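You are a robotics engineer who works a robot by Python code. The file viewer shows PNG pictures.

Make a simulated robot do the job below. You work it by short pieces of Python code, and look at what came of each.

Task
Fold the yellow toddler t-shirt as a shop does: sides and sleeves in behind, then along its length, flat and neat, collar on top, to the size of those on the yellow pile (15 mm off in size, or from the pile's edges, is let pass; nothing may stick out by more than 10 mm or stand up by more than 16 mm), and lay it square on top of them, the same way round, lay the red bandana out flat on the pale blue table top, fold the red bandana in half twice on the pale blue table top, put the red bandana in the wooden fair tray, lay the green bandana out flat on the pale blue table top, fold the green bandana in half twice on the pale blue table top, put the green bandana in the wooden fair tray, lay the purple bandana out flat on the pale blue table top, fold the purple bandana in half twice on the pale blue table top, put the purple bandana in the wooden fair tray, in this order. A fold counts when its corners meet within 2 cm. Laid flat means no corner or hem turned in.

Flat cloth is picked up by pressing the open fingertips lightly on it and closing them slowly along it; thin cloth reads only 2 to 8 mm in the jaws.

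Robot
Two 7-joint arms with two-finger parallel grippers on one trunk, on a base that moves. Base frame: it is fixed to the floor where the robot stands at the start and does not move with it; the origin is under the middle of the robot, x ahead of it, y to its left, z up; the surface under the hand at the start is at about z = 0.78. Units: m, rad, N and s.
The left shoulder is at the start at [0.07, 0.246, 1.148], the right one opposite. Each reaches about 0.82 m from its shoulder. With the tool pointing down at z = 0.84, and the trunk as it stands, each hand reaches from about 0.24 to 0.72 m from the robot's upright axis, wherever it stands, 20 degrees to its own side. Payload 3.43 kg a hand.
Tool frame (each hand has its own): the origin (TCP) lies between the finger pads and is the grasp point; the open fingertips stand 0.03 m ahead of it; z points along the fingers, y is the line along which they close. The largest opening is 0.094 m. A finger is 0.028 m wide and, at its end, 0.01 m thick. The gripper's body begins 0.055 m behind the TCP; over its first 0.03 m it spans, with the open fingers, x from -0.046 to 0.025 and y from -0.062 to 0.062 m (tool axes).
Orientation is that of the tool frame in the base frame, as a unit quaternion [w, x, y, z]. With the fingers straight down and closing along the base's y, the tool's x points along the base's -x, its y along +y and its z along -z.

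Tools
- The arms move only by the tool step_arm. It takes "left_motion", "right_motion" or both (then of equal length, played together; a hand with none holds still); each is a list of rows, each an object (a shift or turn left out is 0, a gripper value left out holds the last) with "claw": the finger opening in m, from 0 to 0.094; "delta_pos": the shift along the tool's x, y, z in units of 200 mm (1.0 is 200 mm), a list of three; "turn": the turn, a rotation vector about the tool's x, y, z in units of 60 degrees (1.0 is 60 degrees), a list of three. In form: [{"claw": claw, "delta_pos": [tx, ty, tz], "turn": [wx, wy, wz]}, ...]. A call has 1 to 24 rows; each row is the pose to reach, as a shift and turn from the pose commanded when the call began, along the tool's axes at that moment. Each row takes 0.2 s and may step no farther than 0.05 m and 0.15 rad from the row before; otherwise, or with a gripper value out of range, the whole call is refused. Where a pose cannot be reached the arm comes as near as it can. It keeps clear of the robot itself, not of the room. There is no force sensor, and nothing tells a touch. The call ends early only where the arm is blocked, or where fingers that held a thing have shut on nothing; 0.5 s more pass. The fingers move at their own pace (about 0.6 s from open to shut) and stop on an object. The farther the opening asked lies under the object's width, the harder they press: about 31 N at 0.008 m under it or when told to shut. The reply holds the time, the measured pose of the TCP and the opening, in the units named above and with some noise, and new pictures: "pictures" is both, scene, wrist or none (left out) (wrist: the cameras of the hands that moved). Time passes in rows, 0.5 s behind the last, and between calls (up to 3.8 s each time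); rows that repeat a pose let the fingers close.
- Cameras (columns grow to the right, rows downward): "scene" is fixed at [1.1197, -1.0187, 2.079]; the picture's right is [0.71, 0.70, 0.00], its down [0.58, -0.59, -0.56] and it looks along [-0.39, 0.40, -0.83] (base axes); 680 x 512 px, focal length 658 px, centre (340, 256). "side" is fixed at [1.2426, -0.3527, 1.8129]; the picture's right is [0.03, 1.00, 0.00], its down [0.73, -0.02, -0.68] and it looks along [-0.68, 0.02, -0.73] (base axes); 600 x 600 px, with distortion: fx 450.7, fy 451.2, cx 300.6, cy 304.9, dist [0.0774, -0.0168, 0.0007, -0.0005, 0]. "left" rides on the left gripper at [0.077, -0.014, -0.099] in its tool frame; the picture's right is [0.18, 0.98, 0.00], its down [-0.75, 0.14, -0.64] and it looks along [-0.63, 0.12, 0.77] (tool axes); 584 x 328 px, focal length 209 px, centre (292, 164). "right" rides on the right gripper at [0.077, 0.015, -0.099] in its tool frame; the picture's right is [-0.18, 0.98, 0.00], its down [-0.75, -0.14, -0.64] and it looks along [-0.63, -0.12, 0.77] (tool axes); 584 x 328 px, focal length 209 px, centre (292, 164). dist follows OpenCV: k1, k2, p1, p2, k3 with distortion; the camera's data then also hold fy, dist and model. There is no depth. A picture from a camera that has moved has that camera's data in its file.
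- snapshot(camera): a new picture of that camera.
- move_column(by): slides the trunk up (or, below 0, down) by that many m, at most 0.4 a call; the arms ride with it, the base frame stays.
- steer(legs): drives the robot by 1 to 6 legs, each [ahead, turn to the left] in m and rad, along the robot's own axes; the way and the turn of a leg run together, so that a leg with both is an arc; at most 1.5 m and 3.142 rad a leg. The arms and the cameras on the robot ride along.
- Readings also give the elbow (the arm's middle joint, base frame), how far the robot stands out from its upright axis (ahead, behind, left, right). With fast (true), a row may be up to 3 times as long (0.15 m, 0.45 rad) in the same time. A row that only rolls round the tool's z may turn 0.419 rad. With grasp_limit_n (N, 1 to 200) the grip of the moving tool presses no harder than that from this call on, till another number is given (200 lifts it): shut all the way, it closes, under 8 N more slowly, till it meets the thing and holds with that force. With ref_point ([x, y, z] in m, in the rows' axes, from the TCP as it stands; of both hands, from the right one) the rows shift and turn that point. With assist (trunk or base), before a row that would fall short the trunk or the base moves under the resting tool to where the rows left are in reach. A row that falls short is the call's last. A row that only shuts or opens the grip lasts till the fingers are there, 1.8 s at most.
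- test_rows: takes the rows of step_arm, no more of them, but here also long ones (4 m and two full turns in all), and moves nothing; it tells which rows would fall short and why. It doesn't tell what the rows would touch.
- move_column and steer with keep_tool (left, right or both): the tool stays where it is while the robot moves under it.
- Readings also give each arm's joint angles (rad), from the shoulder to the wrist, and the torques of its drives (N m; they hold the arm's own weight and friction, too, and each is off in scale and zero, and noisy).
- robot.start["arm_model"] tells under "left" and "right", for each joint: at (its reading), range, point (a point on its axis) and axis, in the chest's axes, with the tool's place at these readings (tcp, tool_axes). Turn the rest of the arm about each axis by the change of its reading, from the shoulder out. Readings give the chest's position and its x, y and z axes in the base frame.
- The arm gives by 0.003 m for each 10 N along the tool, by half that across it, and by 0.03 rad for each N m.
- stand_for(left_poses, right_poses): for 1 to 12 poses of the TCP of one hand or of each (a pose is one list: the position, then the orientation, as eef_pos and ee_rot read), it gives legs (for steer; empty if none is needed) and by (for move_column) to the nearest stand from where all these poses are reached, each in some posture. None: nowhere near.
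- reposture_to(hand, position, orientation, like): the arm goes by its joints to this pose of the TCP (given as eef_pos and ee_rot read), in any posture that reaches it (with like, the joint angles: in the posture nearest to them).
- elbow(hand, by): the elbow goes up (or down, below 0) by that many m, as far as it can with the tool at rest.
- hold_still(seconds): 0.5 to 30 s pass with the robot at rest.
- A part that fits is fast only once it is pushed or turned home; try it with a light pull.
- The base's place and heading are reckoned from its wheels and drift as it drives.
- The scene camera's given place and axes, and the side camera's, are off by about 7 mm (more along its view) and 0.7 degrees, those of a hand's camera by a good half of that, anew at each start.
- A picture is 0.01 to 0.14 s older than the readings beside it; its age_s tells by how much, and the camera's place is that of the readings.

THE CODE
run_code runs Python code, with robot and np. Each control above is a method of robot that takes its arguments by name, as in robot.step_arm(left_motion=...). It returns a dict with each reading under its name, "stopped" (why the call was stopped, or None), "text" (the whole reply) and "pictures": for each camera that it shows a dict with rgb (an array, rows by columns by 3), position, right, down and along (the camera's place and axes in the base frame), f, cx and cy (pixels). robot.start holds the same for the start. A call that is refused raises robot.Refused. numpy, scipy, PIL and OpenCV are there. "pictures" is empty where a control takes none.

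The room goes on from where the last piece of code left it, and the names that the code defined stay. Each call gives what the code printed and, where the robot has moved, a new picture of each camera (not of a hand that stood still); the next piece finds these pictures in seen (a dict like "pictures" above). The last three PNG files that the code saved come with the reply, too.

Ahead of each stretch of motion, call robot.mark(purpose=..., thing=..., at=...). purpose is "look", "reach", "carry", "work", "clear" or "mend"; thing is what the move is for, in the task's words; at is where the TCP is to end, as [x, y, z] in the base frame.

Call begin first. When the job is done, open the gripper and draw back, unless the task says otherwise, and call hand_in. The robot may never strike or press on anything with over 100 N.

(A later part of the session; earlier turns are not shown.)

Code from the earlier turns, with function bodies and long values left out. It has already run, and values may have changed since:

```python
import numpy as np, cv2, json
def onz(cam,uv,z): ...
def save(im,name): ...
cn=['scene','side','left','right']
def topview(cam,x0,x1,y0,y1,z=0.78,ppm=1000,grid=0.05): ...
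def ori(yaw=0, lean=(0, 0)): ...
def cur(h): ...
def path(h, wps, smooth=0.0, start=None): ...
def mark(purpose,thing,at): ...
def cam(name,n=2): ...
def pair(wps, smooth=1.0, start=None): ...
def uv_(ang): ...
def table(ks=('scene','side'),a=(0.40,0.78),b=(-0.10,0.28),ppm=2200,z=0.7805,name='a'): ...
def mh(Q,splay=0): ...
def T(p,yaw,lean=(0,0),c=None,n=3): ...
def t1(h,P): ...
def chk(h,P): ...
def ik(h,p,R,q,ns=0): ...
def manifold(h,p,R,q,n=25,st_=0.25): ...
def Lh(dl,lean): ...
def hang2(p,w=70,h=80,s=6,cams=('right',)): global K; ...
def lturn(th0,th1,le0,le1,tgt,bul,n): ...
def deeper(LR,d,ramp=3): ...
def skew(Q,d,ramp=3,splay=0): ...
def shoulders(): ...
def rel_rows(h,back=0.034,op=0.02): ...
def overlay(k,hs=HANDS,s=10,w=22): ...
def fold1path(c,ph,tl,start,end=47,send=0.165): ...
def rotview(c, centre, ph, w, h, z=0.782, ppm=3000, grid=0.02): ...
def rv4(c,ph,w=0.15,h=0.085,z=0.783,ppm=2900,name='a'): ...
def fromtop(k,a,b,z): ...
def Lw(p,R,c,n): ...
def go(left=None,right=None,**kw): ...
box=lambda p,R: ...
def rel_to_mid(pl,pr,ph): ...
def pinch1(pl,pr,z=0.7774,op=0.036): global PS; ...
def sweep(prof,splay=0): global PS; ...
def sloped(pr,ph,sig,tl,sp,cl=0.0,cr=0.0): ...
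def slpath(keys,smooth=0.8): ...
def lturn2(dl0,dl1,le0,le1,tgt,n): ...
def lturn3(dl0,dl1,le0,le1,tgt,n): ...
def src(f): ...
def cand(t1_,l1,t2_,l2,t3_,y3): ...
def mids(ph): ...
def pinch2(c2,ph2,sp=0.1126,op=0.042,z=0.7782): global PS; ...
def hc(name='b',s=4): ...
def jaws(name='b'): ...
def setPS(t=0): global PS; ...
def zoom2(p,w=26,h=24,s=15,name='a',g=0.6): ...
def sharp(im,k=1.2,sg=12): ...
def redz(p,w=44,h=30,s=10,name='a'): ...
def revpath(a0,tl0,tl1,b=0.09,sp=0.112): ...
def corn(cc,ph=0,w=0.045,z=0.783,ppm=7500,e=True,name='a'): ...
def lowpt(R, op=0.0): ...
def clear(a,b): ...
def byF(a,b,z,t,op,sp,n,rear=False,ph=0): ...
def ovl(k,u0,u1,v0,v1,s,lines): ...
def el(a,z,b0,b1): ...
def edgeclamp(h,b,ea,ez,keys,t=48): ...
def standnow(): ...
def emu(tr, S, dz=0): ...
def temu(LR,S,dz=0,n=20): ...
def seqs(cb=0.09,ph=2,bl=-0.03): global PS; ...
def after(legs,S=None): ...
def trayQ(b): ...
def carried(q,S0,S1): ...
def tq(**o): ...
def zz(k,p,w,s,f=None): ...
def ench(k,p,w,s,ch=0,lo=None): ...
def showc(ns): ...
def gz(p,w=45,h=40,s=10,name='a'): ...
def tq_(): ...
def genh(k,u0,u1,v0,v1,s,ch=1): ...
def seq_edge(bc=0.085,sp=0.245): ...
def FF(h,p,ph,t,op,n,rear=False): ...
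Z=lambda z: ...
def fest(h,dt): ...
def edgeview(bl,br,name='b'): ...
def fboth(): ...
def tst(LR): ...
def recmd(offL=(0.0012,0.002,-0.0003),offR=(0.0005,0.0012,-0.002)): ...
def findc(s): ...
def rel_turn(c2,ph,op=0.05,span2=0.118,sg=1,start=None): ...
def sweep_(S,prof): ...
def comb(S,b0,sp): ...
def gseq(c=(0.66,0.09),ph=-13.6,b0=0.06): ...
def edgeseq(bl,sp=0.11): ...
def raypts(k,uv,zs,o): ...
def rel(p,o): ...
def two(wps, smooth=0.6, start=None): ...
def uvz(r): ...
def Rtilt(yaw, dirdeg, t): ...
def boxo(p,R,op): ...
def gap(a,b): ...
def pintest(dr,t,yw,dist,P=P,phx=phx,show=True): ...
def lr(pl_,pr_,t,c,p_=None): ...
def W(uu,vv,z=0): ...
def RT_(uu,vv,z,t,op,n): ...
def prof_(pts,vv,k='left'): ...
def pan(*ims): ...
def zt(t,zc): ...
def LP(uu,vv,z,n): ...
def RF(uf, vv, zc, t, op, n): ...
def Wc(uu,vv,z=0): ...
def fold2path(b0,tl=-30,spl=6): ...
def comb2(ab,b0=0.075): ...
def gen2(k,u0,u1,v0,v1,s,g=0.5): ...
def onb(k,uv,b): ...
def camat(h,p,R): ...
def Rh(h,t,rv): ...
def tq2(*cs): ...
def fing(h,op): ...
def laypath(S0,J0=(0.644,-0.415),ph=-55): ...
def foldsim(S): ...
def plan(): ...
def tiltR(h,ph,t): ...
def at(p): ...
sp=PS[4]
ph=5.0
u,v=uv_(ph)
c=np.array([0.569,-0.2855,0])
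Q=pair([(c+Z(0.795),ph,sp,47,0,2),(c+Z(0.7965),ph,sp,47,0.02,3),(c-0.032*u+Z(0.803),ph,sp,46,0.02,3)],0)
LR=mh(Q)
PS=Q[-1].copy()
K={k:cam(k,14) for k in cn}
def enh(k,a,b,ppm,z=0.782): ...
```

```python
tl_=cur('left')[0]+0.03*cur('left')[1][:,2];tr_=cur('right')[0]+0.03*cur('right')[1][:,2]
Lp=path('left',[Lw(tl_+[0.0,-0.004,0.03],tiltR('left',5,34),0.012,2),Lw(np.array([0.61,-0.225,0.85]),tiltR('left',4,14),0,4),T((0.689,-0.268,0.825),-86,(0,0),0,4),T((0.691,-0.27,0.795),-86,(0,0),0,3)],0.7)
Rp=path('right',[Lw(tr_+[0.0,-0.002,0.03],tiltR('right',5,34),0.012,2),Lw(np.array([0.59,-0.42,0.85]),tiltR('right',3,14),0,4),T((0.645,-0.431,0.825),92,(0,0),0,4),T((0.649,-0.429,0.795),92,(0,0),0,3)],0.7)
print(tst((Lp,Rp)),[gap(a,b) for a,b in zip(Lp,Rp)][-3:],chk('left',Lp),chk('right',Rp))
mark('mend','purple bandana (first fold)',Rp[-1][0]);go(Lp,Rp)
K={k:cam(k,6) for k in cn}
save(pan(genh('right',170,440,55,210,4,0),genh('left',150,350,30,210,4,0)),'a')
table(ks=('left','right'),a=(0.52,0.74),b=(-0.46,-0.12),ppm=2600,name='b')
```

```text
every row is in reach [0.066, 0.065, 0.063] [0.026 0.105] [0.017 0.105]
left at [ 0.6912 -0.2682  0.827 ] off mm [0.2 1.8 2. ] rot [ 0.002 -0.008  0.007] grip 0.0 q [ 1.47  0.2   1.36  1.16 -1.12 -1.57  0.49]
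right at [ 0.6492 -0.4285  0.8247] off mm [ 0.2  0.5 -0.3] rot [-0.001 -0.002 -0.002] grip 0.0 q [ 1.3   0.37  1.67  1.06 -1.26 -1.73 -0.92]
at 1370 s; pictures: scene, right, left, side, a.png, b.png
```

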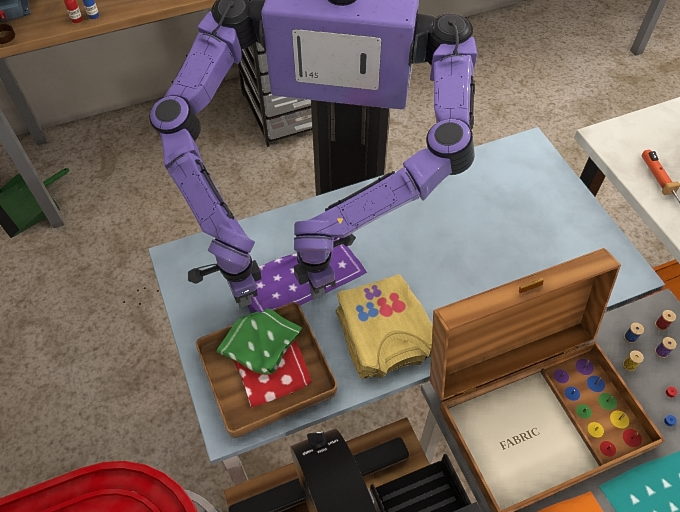

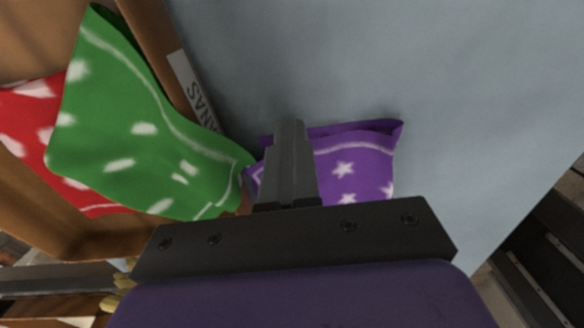

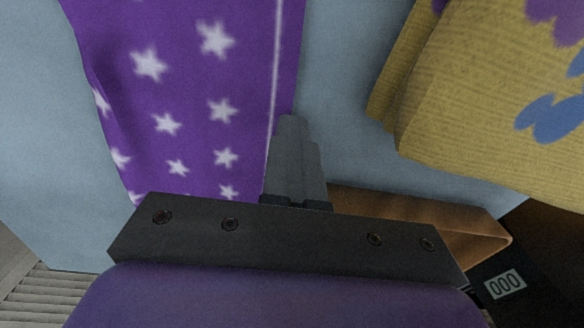

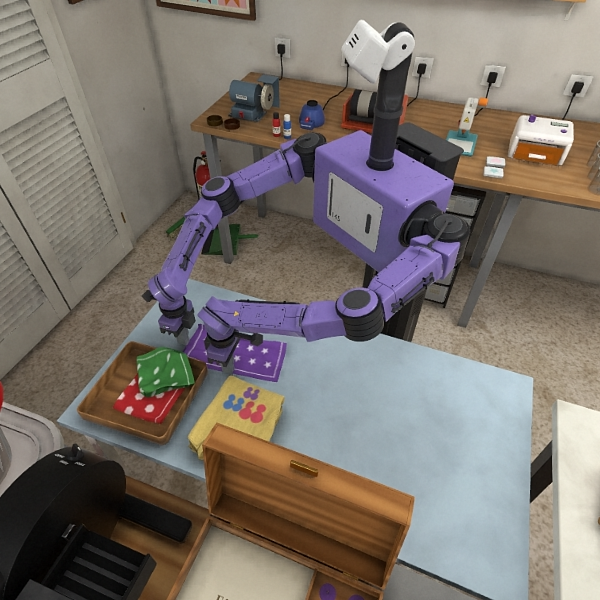

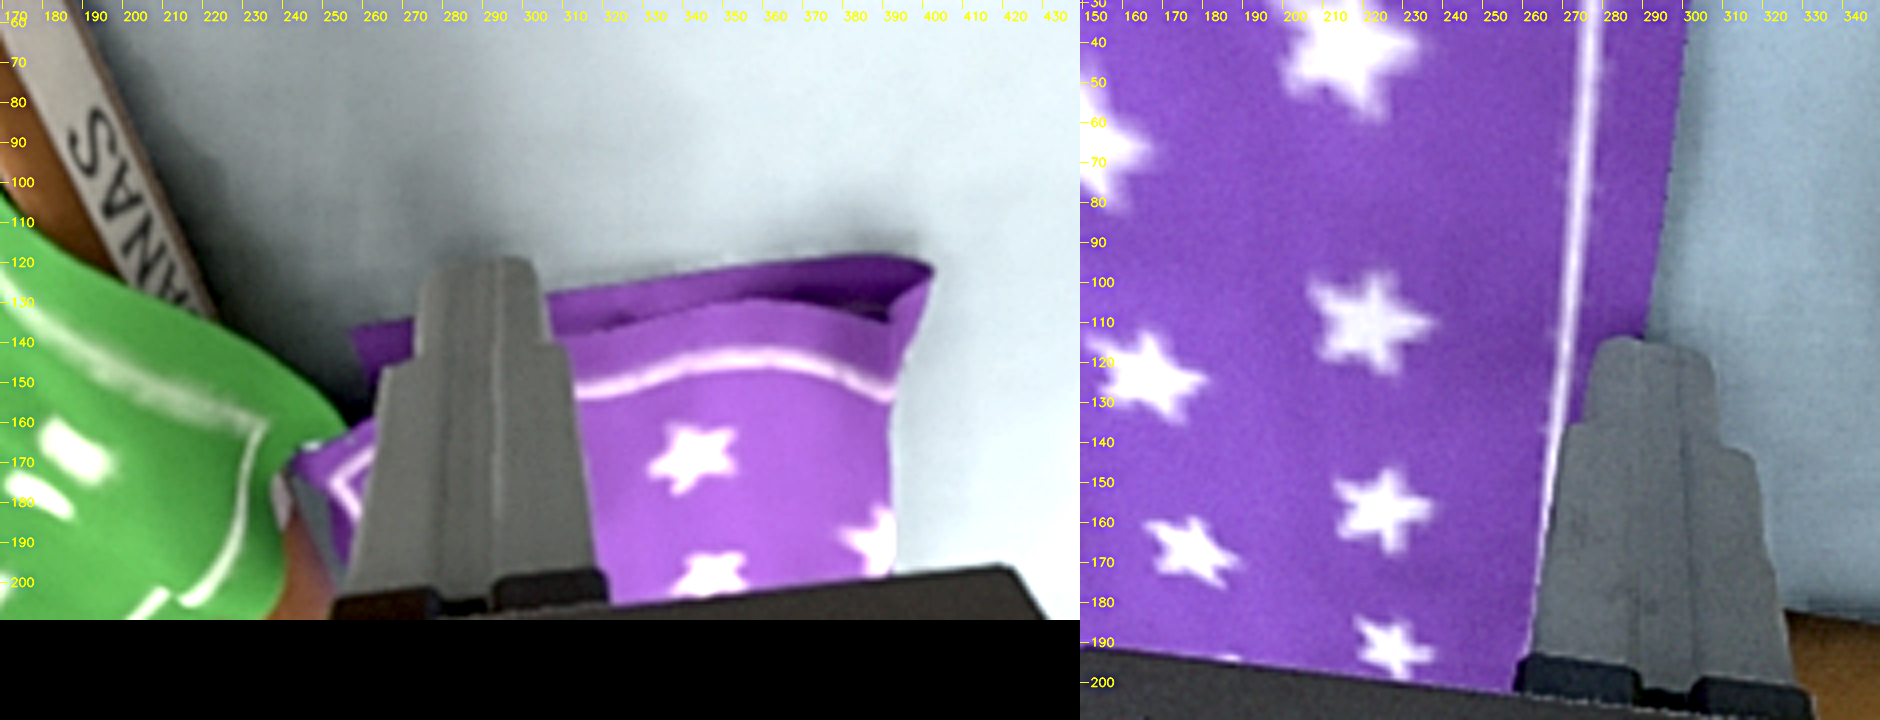

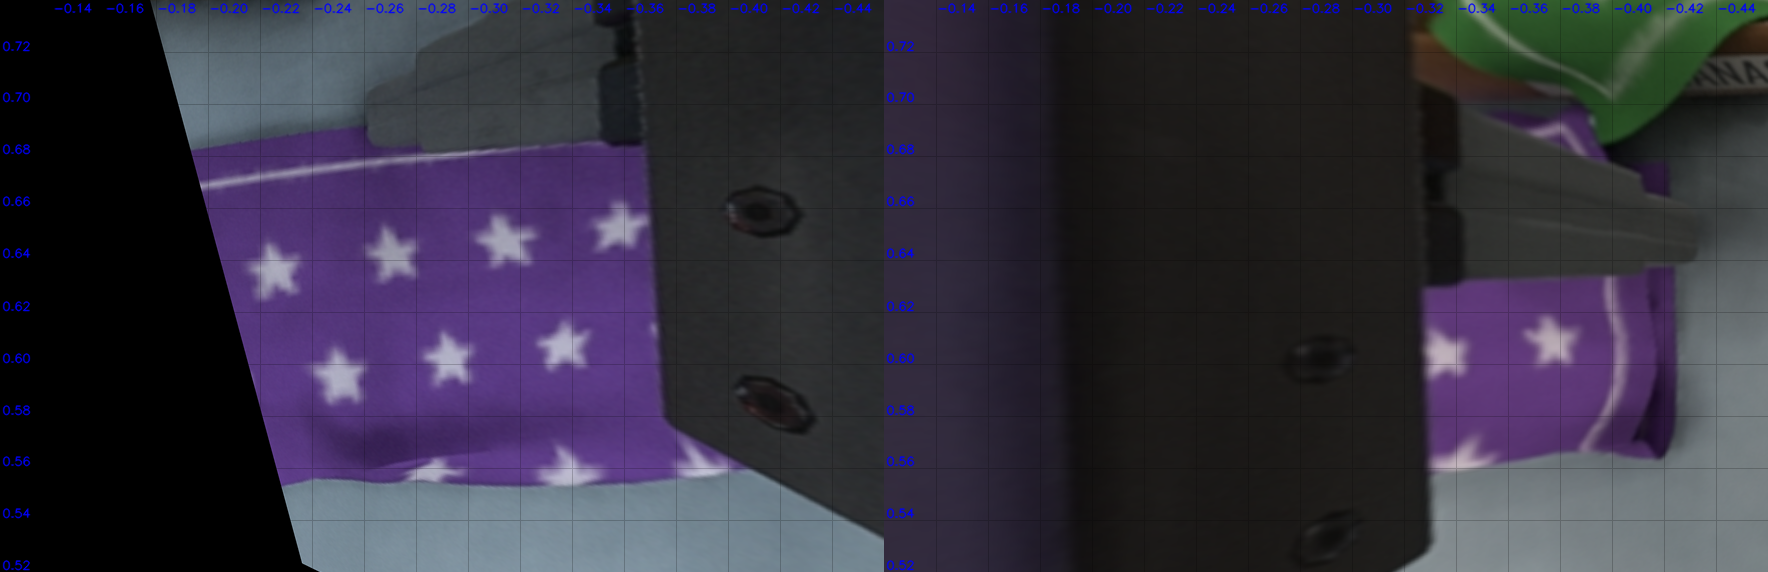

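```python
for z in(0.79,0.795):print(z,'Pa',onz(K['right'],np.array([242.5,169]),z).round(4))
Lp=path('left',[T((0.691,-0.27,0.783),-86,(0,0),0,2),T((0.691,-0.27,0.7766),-86,(0,0),0,2),(None,None,None,1),T((0.691,-0.284,0.7766),-86,(0,0),0,6)],0)
Rp=path('right',[T((0.652,-0.4262,0.784),92,(0,0),0,2),T((0.652,-0.4262,0.7771),92,(0,0),0,2),(None,None,None,1),T((0.667,-0.4255,0.7771),92,(0,0),0,6)],0)
print(gap(Lp[-1],Rp[-1]))
go(Lp,Rp)
K={k:cam(k,6) for k in cn}
save(pan(genh('right',190,450,75,210,4,0),genh('left',130,330,30,210,4,0)),'a')
table(ks=('left','right'),a=(0.52,0.74),b=(-0.46,-0.12),ppm=2600,name='b')
table(ks=('scene','side'),a=(0.52,0.74),b=(-0.46,-0.12),ppm=2600,name='c')
```

```text
0.79 Pa [ 0.6952 -0.3978  0.79  ]
0.795 Pa [ 0.693  -0.4019  0.795 ]
0.046
left at [ 0.6914 -0.2818  0.8115] off mm [0.4 2.2 4.9] rot [ 0.001 -0.01   0.007] grip 0.0 q [ 1.41  0.13  1.38  1.03 -1.15 -1.56  0.44]
right at [ 0.6668 -0.4242  0.8094] off mm [-0.2  1.3  2.3] rot [ 0.001 -0.003 -0.002] grip 0.0 q [ 1.26  0.26  1.69  0.9  -1.31 -1.7  -1.  ]
at 1373 s; pictures: scene, right, left, side, a.png, b.png, c.png
```

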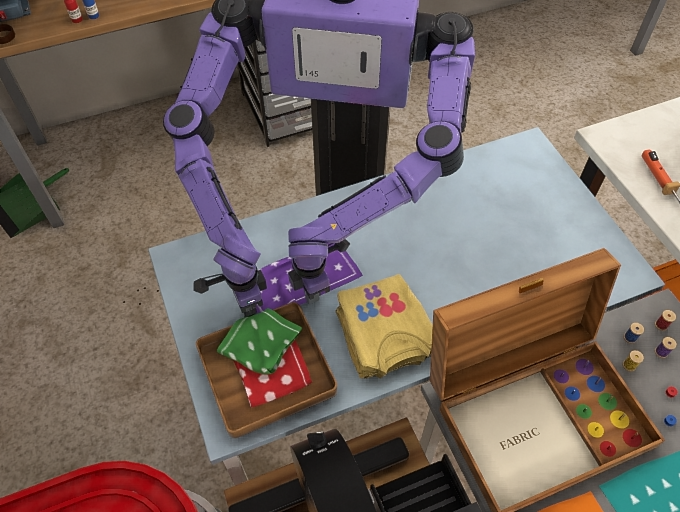

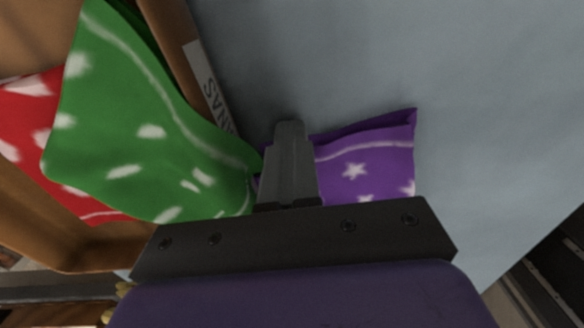

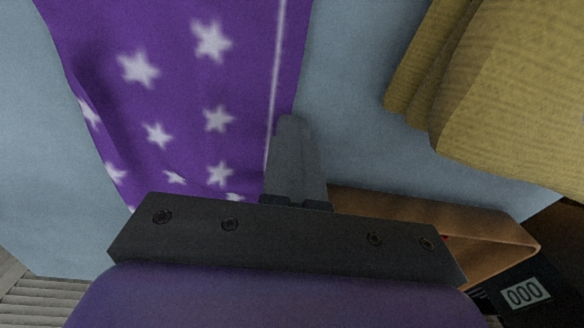

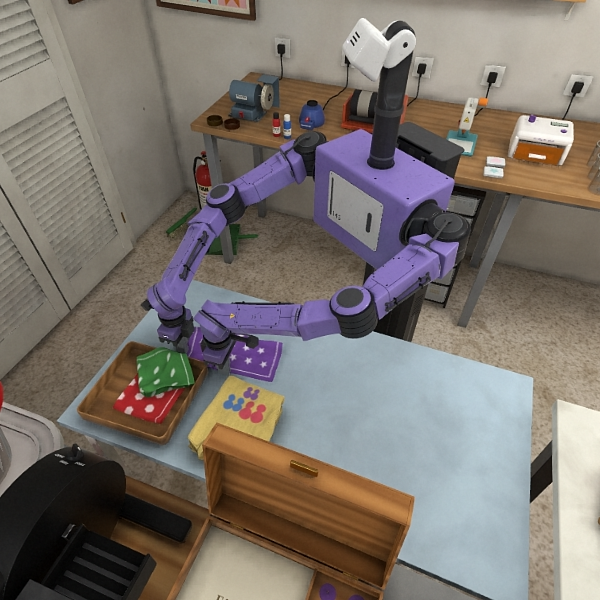

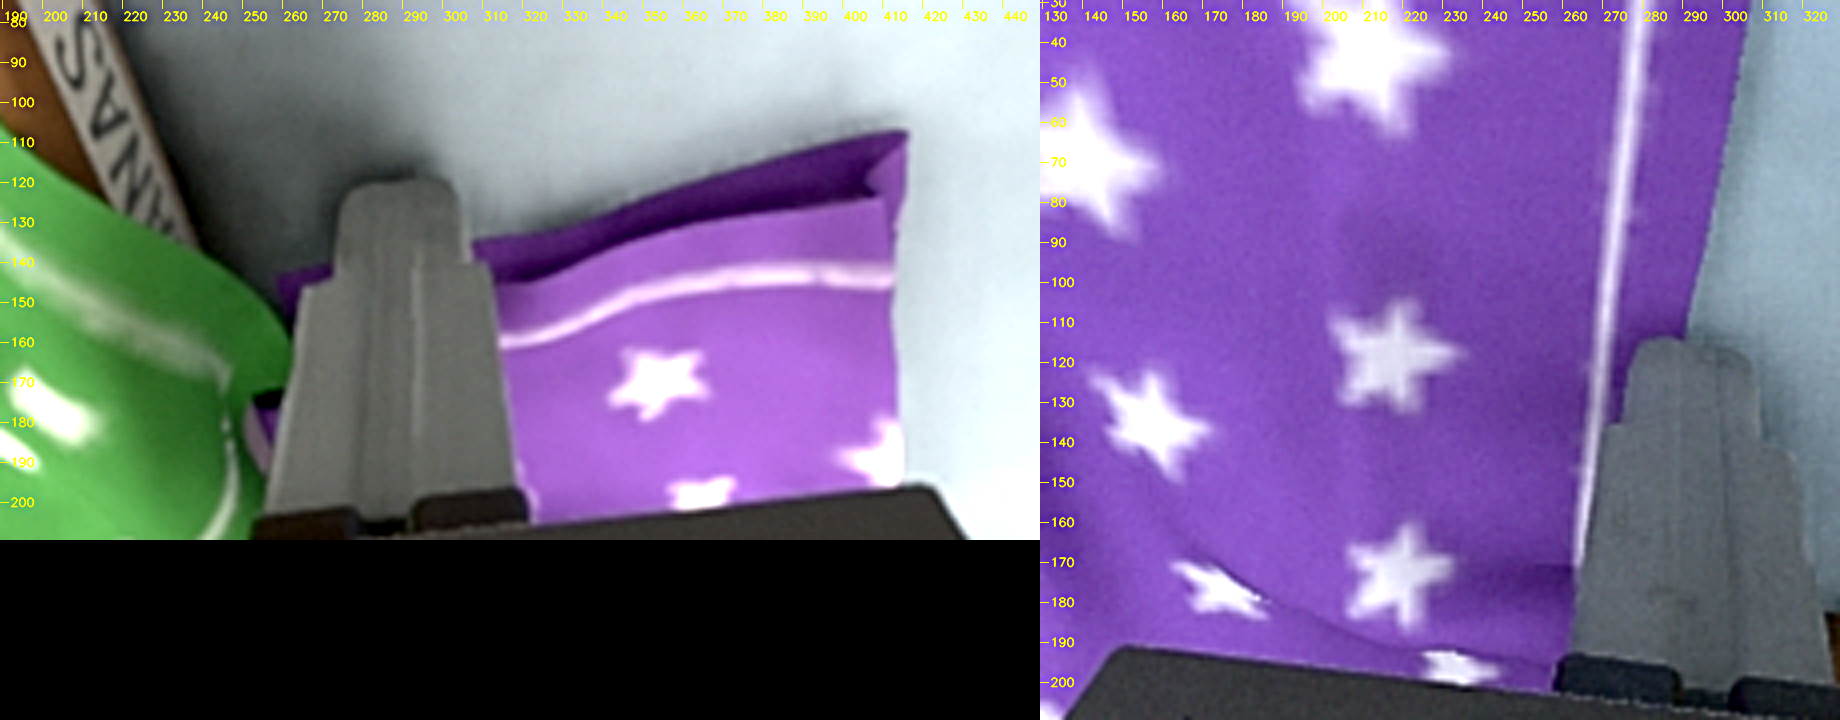

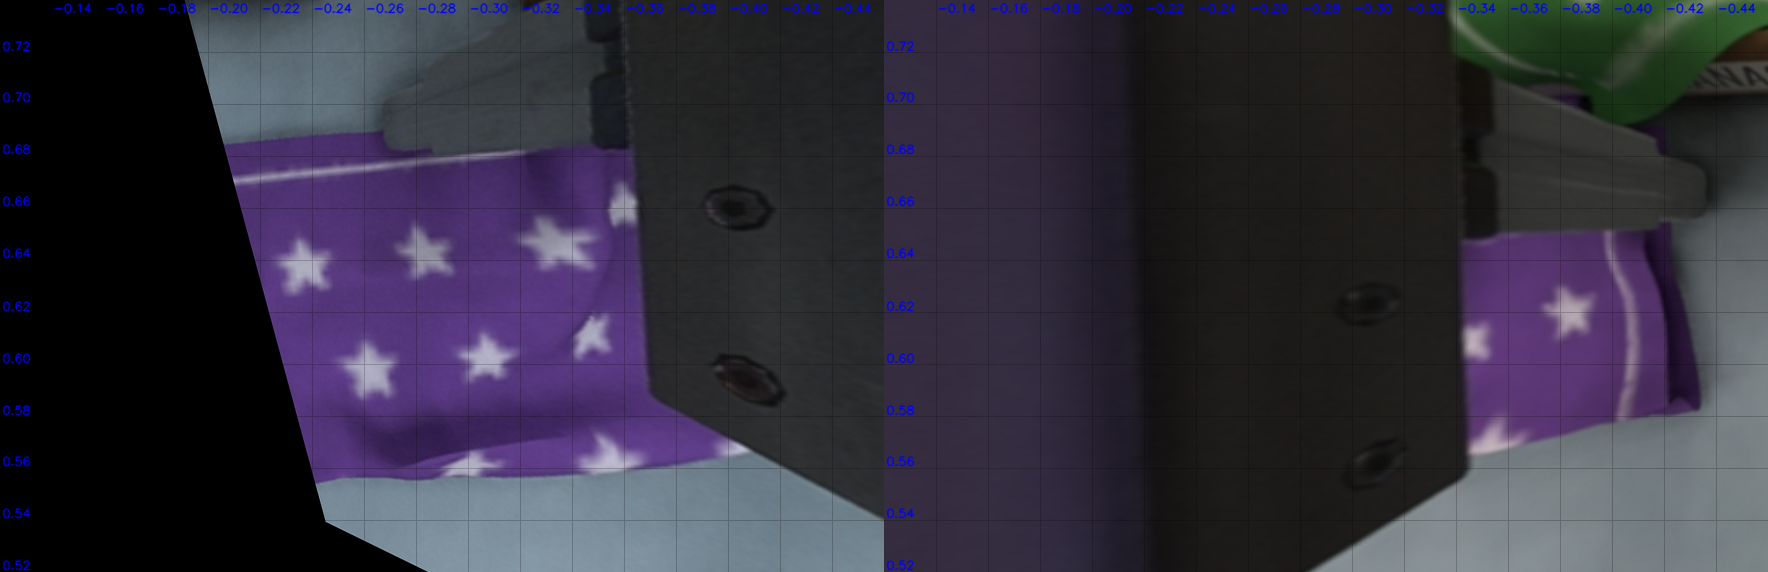

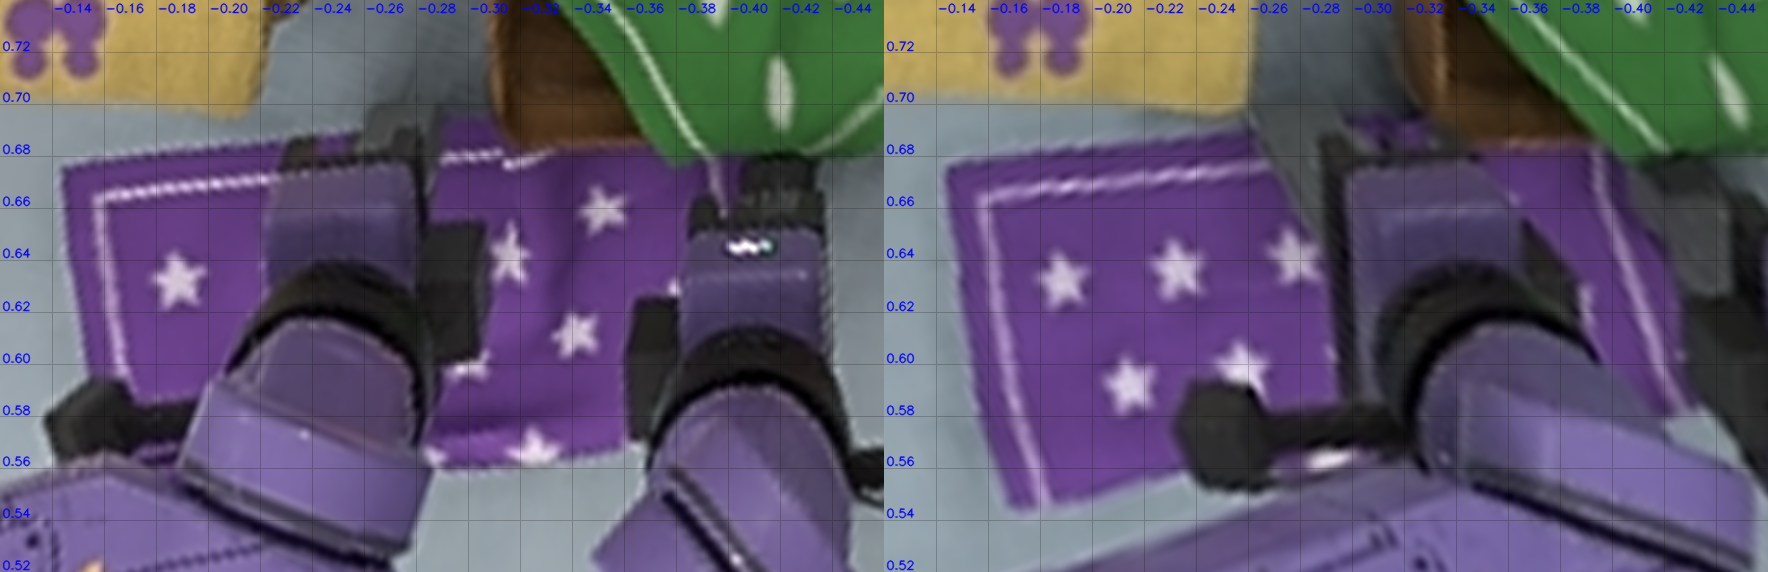

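```python
Rp_=cur('right')
Lp=path('left',[T((0.689,-0.283,0.80),-86,(0,0),0,2),T((0.665,-0.28,0.835),-86,(4,0),0.005,2),Lw(np.array([0.575,-0.315,0.85]),tiltR('left',8,28),0.02,5),Lw(np.array([0.555,-0.385,0.818]),tiltR('left',10,46),0.03,5)],0.7)
print(t1('left',Lp),[gap(a,Rp_) for a in Lp],chk('left',Lp))
Lend=path('left',[Lw(np.array([0.585,-0.395,0.795]),tiltR('left',10,47),0.03,3)],0,start=Lp[-1])
print(t1('left',Lp+Lend),gap(Lend[-1],Rp_),boxo(*Lend[-1])[:,2].min())
```

```text
left hand would fall short: row 11, 12, 13, 14 (row 11: the arm would meet the other arm; short by 0.012 m and 0.035 rad; no clear posture reaches the last pose from here; it does with the tool turned by [-0.349, 0.07, -0.384] rad about the base axes; with assist the robot looks for a place from which the rows are in reach) [0.047, 0.048, 0.05, 0.05, 0.045, 0.039, 0.035, 0.035, 0.038, 0.036, 0.034, 0.03, 0.033, 0.039] [0.022 0.085]
left hand would fall short: row 11, 12, 13, 14, 15, 16, 17 (row 11: the arm would meet the other arm; short by 0.012 m and 0.035 rad; no clear posture reaches the last pose from here; it does with the tool turned by [-0.349, 0.07, -0.384] rad about the base axes; with assist the robot looks for a place from which the rows are in 0.028 0.7767161574595207
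at 1373 s; pictures: scene, side
```

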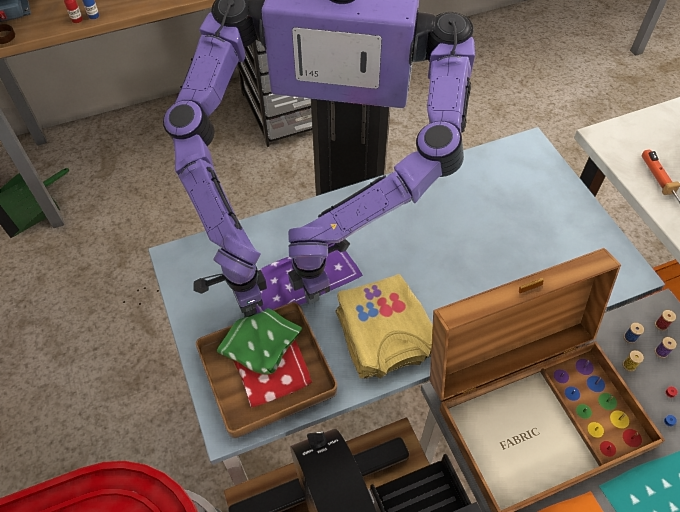

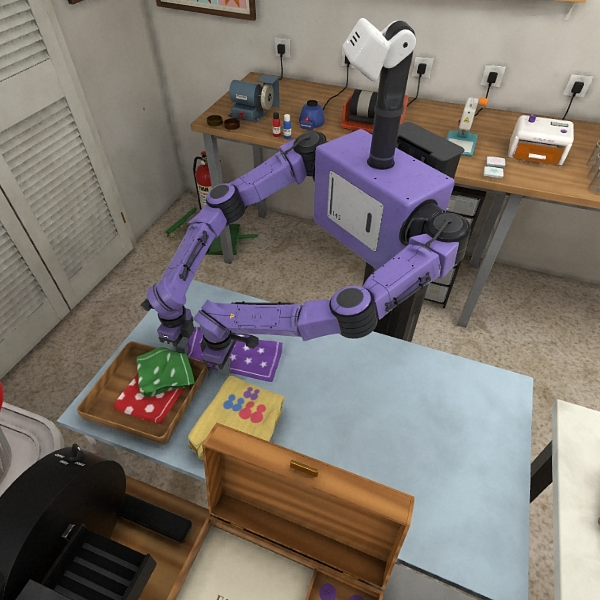

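```python
def testlean(yaw,lean,P,op=0.03):
    R=ori(yaw,lean);Rm=ori((yaw-86)/2,(lean[0]/2,lean[1]/2))
    Lp=path('left',[T((0.689,-0.283,0.80),-86,(0,0),0,2),T((0.665,-0.28,0.835),-86,(2,-3),0.005,2),Lw(np.array([0.60,-0.31,0.85]),Rm,0.02,4),Lw(np.array(P)+[-0.005,0.01,0.035],R,op,4),Lw(np.array(P),R,op,3),Lw(np.array(P)+[-0.025,0,0.0],R,0,3)],0)
    return t1('left',Lp)[:150],min(gap(a,Rp_) for a in Lp[-8:]),round(boxo(*Lp[-4])[:,2].min(),4)
for yaw,lean in [(-80,(0,-35)),(-80,(15,-35)),(-80,(25,-30)),(-80,(10,-25)),(-80,(0,-25)),(-80,(30,-20)),(-80,(15,-45))]:
    print(yaw,lean,testlean(yaw,lean,(0.585,-0.40,0.79)))
```

```text
-80 (0, -35) ('every row is in reach', 0.004, 0.7796)
-80 (15, -35) ('every row is in reach', 0.004, 0.7781)
-80 (25, -30) ('every row is in reach', 0.007, 0.7745)
-80 (10, -25) ('every row is in reach', 0.002, 0.7815)
-80 (0, -25) ('every row is in reach', 0.001, 0.7823)
-80 (30, -20) ('every row is in reach', 0.006, 0.7737)
-80 (15, -45) ('every row is in reach', 0.011, 0.7771)
at 1373 s; pictures: scene, side
```

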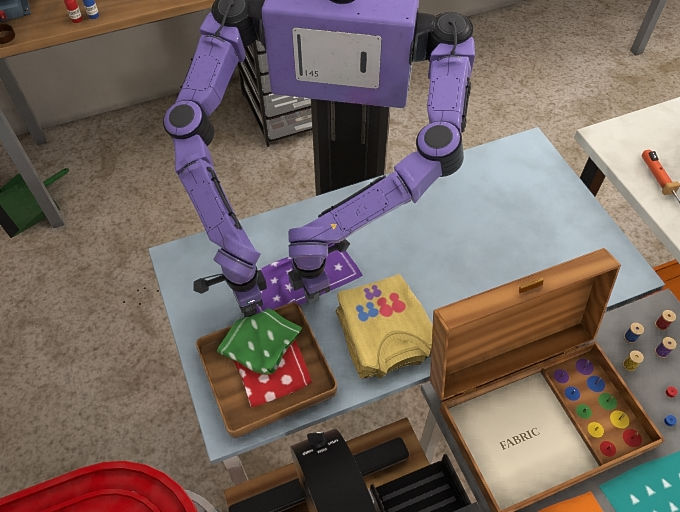

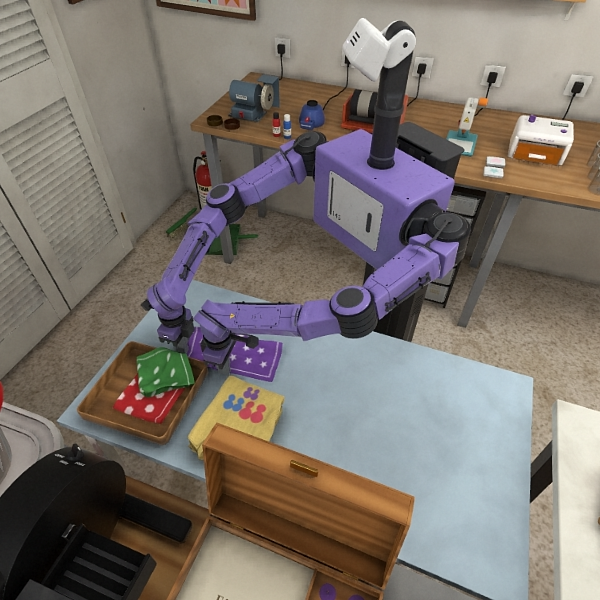

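```python
Rl=ori(-84,(0,-32));lo=lowpt(Rl);print(lo)
Rr=tiltR('right',8,30)
Rp=path('right',[T((0.665,-0.428,0.795),92,(0,0),0,2),T((0.65,-0.435,0.83),92,(3,0),0,2),Lw(np.array([0.60,-0.425,0.84]),tiltR('right',6,20),0,3),Lw(np.array([0.585,-0.415,0.825]),Rr,0,3),(None,None,None,4)],0.7)
Lp=path('left',[T((0.689,-0.283,0.80),-86,(0,0),0,2),T((0.678,-0.283,0.835),-86,(0,-4),0,2),T((0.668,-0.30,0.845),-85,(0,-16),0,3),Lw(at((0.668,-0.36,0.84)),ori(-84,(0,-28)),0,3),Lw(at((0.668,-0.422,0.815)),Rl,0,4)],0.7)
print(tst((Lp,Rp)),[gap(a,b) for a,b in zip(Lp,Rp)],chk('left',Lp),chk('right',Rp))
Le=Lw(at((0.668,-0.418,0.779)),Rl,0,1)
for Rr_,pt in[(Rr,(0.615,-0.405,0.787)),(tiltR('right',8,40),(0.615,-0.405,0.787)),(Rr,(0.60,-0.405,0.787))]:
    Re=Lw(np.array(pt),Rr_,0,1);print(gap(Le[:3],Re[:3]),tst((Lp+[Le[:3]],Rp+[Re[:3]])))
```

```text
[ 0.00581184  0.0114877  -0.00664078]
every row is in reach [0.048, 0.051, 0.057, 0.06, 0.06, 0.056, 0.048, 0.031, 0.016, 0.016, 0.013, 0.011, 0.01, 0.009] [0.022 0.07 ] [0.02  0.102]
0.001 every row is in reach
0.005 every row is in reach
0.001 every row is in reach
at 1373 s; pictures: scene, side
```

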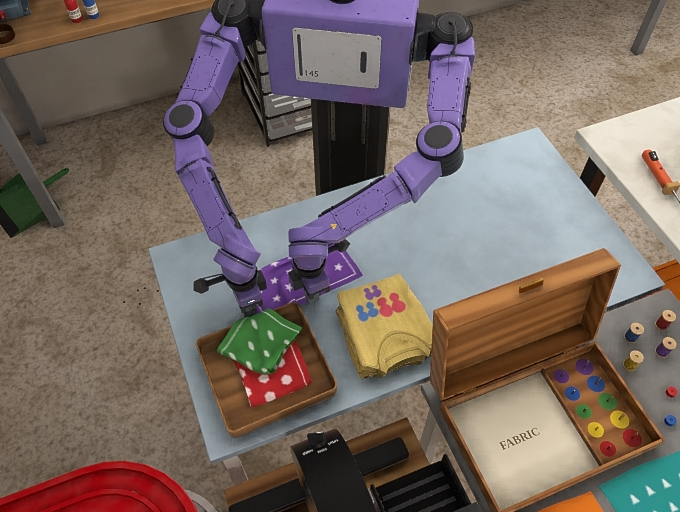

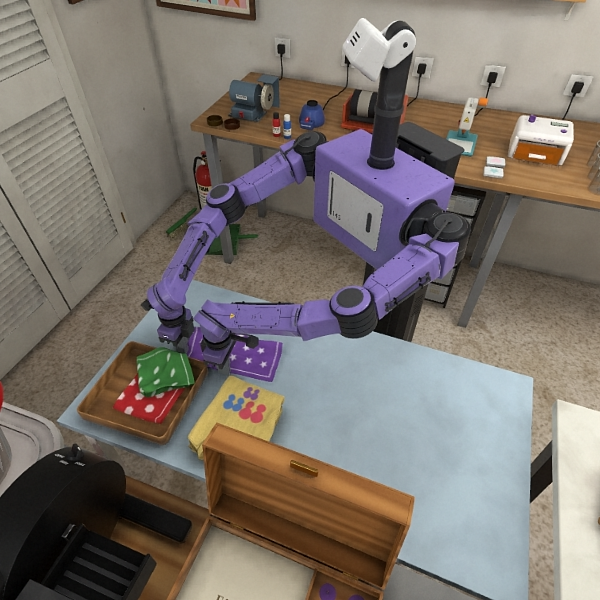

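```python
Rl=ori(-88,(-4,-30));loL=lowpt(Rl);Rr=tiltR('right',4,48);loR=lowpt(Rr);print(loL,loR)
def atL(p): return np.array(p)-loL
def atR(p): return np.array(p)-loR
Rp=path('right',[T((0.665,-0.428,0.795),92,(0,0),0,2),T((0.65,-0.435,0.83),92,(5,0),0,2),Lw(np.array([0.61,-0.425,0.835]),tiltR('right',4,28),0,4),Lw(atR((0.602,-0.405,0.812)),Rr,0,4),(None,None,None,3)],0.7)
Lp=path('left',[T((0.689,-0.283,0.80),-86,(0,0),0,2),T((0.678,-0.283,0.835),-86,(0,-2),0,2),T((0.675,-0.295,0.845),-86,(0,-12),0,3),Lw(atL((0.676,-0.35,0.845)),ori(-88,(-2,-26)),0,4),Lw(atL((0.672,-0.425,0.825)),Rl,0,4)],0.7)
print(tst((Lp,Rp)),[gap(a,b) for a,b in zip(Lp,Rp)],chk('left',Lp),chk('right',Rp))
Le=Lw(atL((0.676,-0.418,0.779)),Rl,0,1);Re=Lw(atR((0.605,-0.402,0.779)),Rr,0,1)
print(gap(Le[:3],Re[:3]),tst((Lp+[Le[:3]],Rp+[Re[:3]])))
B=boxo(*Le[:3]);print(B[B[:,0]>0.70][:,2].min(),boxo(*Re[:3])[:-48,2].min())
```

```text
[ 0.00659528  0.01111336 -0.00646348] [-0.00689651 -0.00048225 -0.00619462]
every row is in reach [0.048, 0.051, 0.055, 0.058, 0.058, 0.057, 0.053, 0.042, 0.029, 0.023, 0.027, 0.029, 0.026, 0.025, 0.023] [0.019 0.062] [0.017 0.101]
0.024 every row is in reach
0.8412455941124168 0.7959957443201697
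at 1373 s; pictures: scene, side
```

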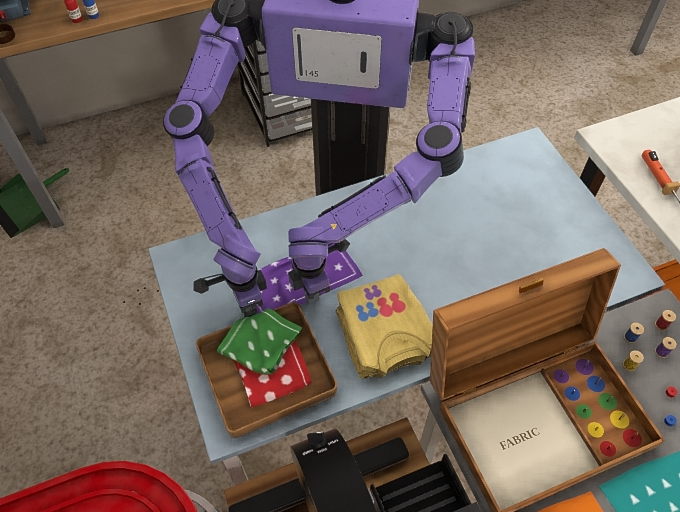

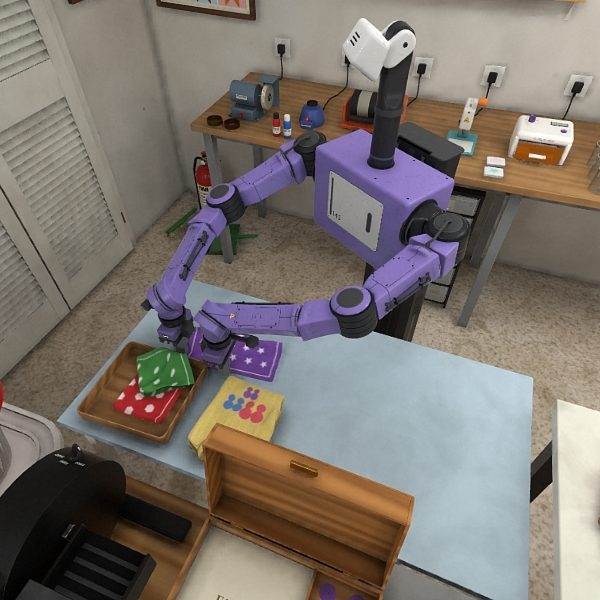

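```python
mark('mend','purple bandana (first fold)',Rp[-1][0]);go(Lp[:12],Rp[:12])
K={k:cam(k,8) for k in cn}
save(pan(genh('right',190,400,40,210,5,0),genh('left',150,400,20,210,4,0)),'a')
table(ks=('left','right'),a=(0.52,0.74),b=(-0.46,-0.12),ppm=2600,name='b')
table(ks=('scene','side'),a=(0.52,0.74),b=(-0.46,-0.12),ppm=2600,name='c')
```

```text
left at [ 0.6713 -0.3647  0.8745] off mm [1.6 1.6 1.4] rot [-0.    -0.004  0.008] grip 0.0 q [ 1.4   0.19  1.54  1.18 -1.34 -1.15  0.3 ]
right at [ 0.5875 -0.4063  0.8391] off mm [ 0.3  0.9 -0.5] rot [-0.001  0.     0.   ] grip 0.0 q [ 0.9   1.    1.83  1.94 -2.22 -0.74 -0.84]
at 1376 s; pictures: scene, right, left, side, b.png, c.png
```

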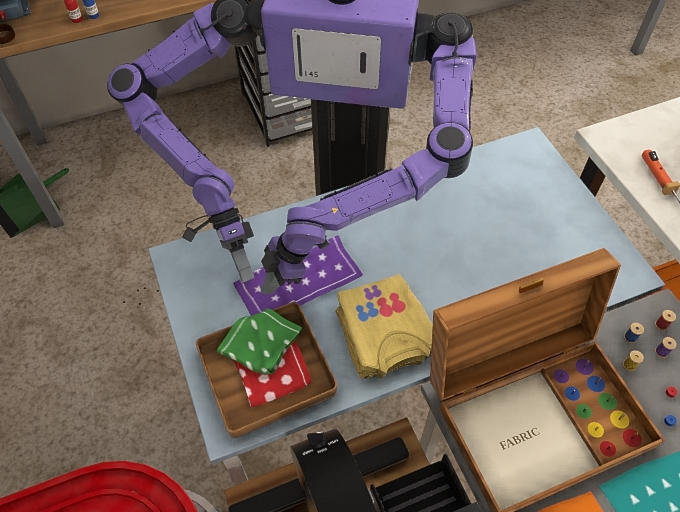

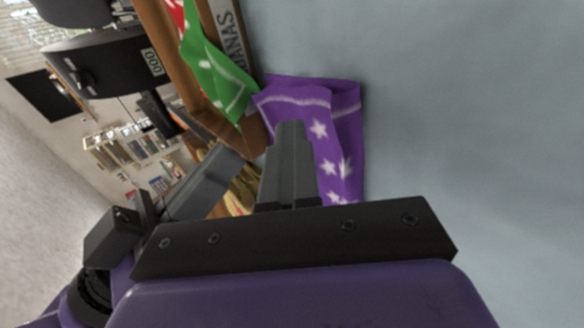

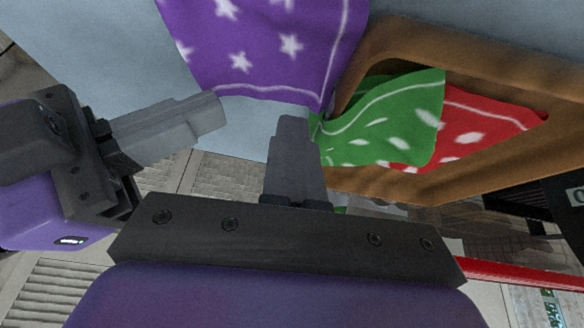

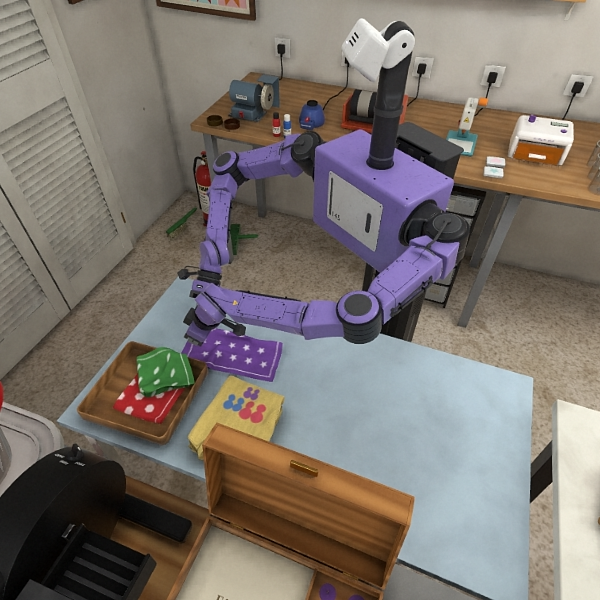

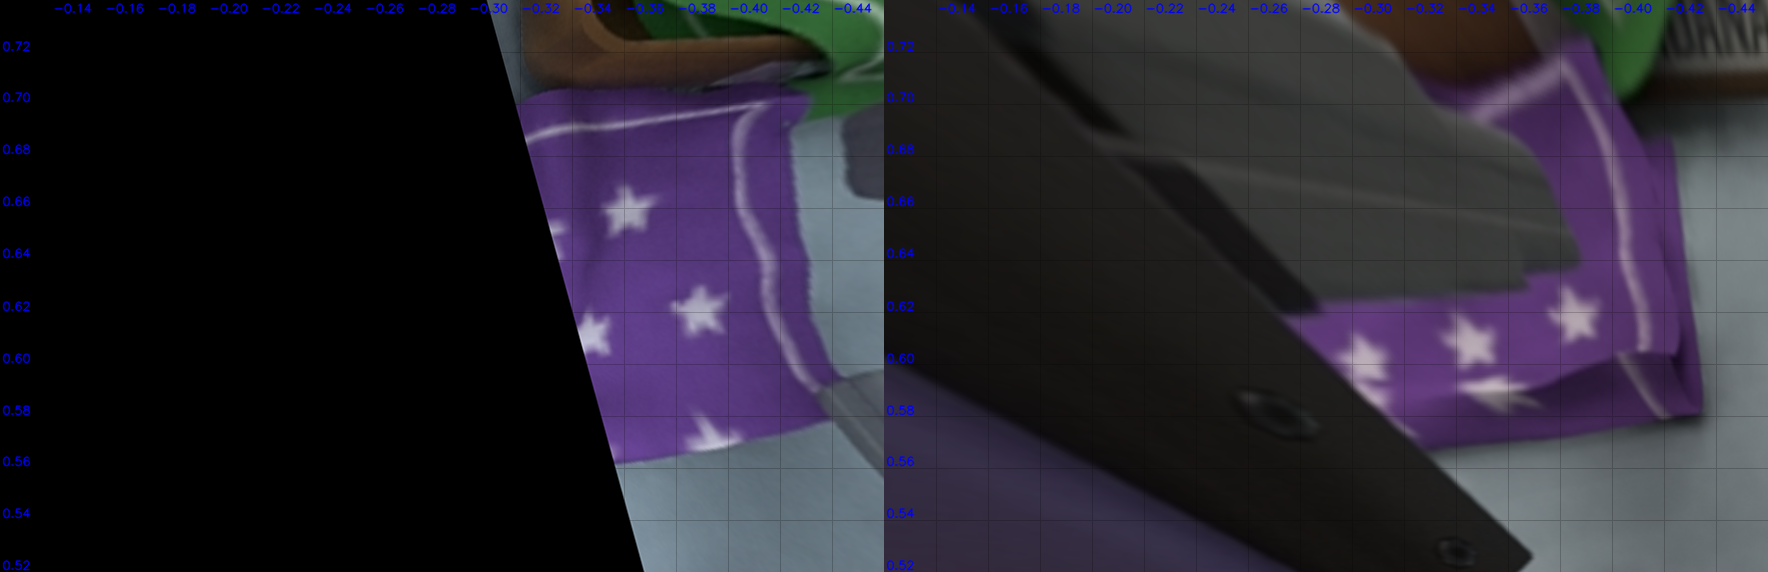

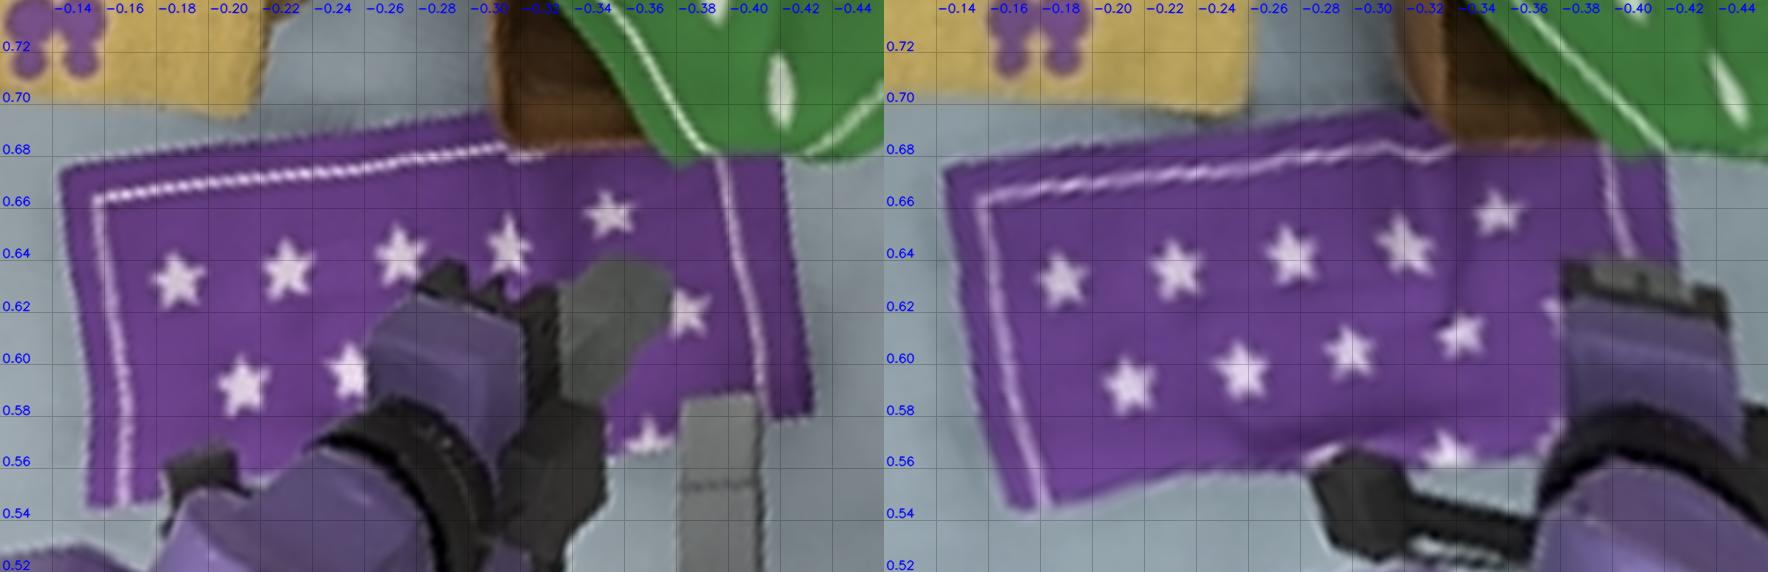

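```python
save(pan(genh('right',230,380,55,150,7,0),genh('left',280,370,60,155,8,0)),'a')
```

```text
at 1376 s; pictures: a.png
```

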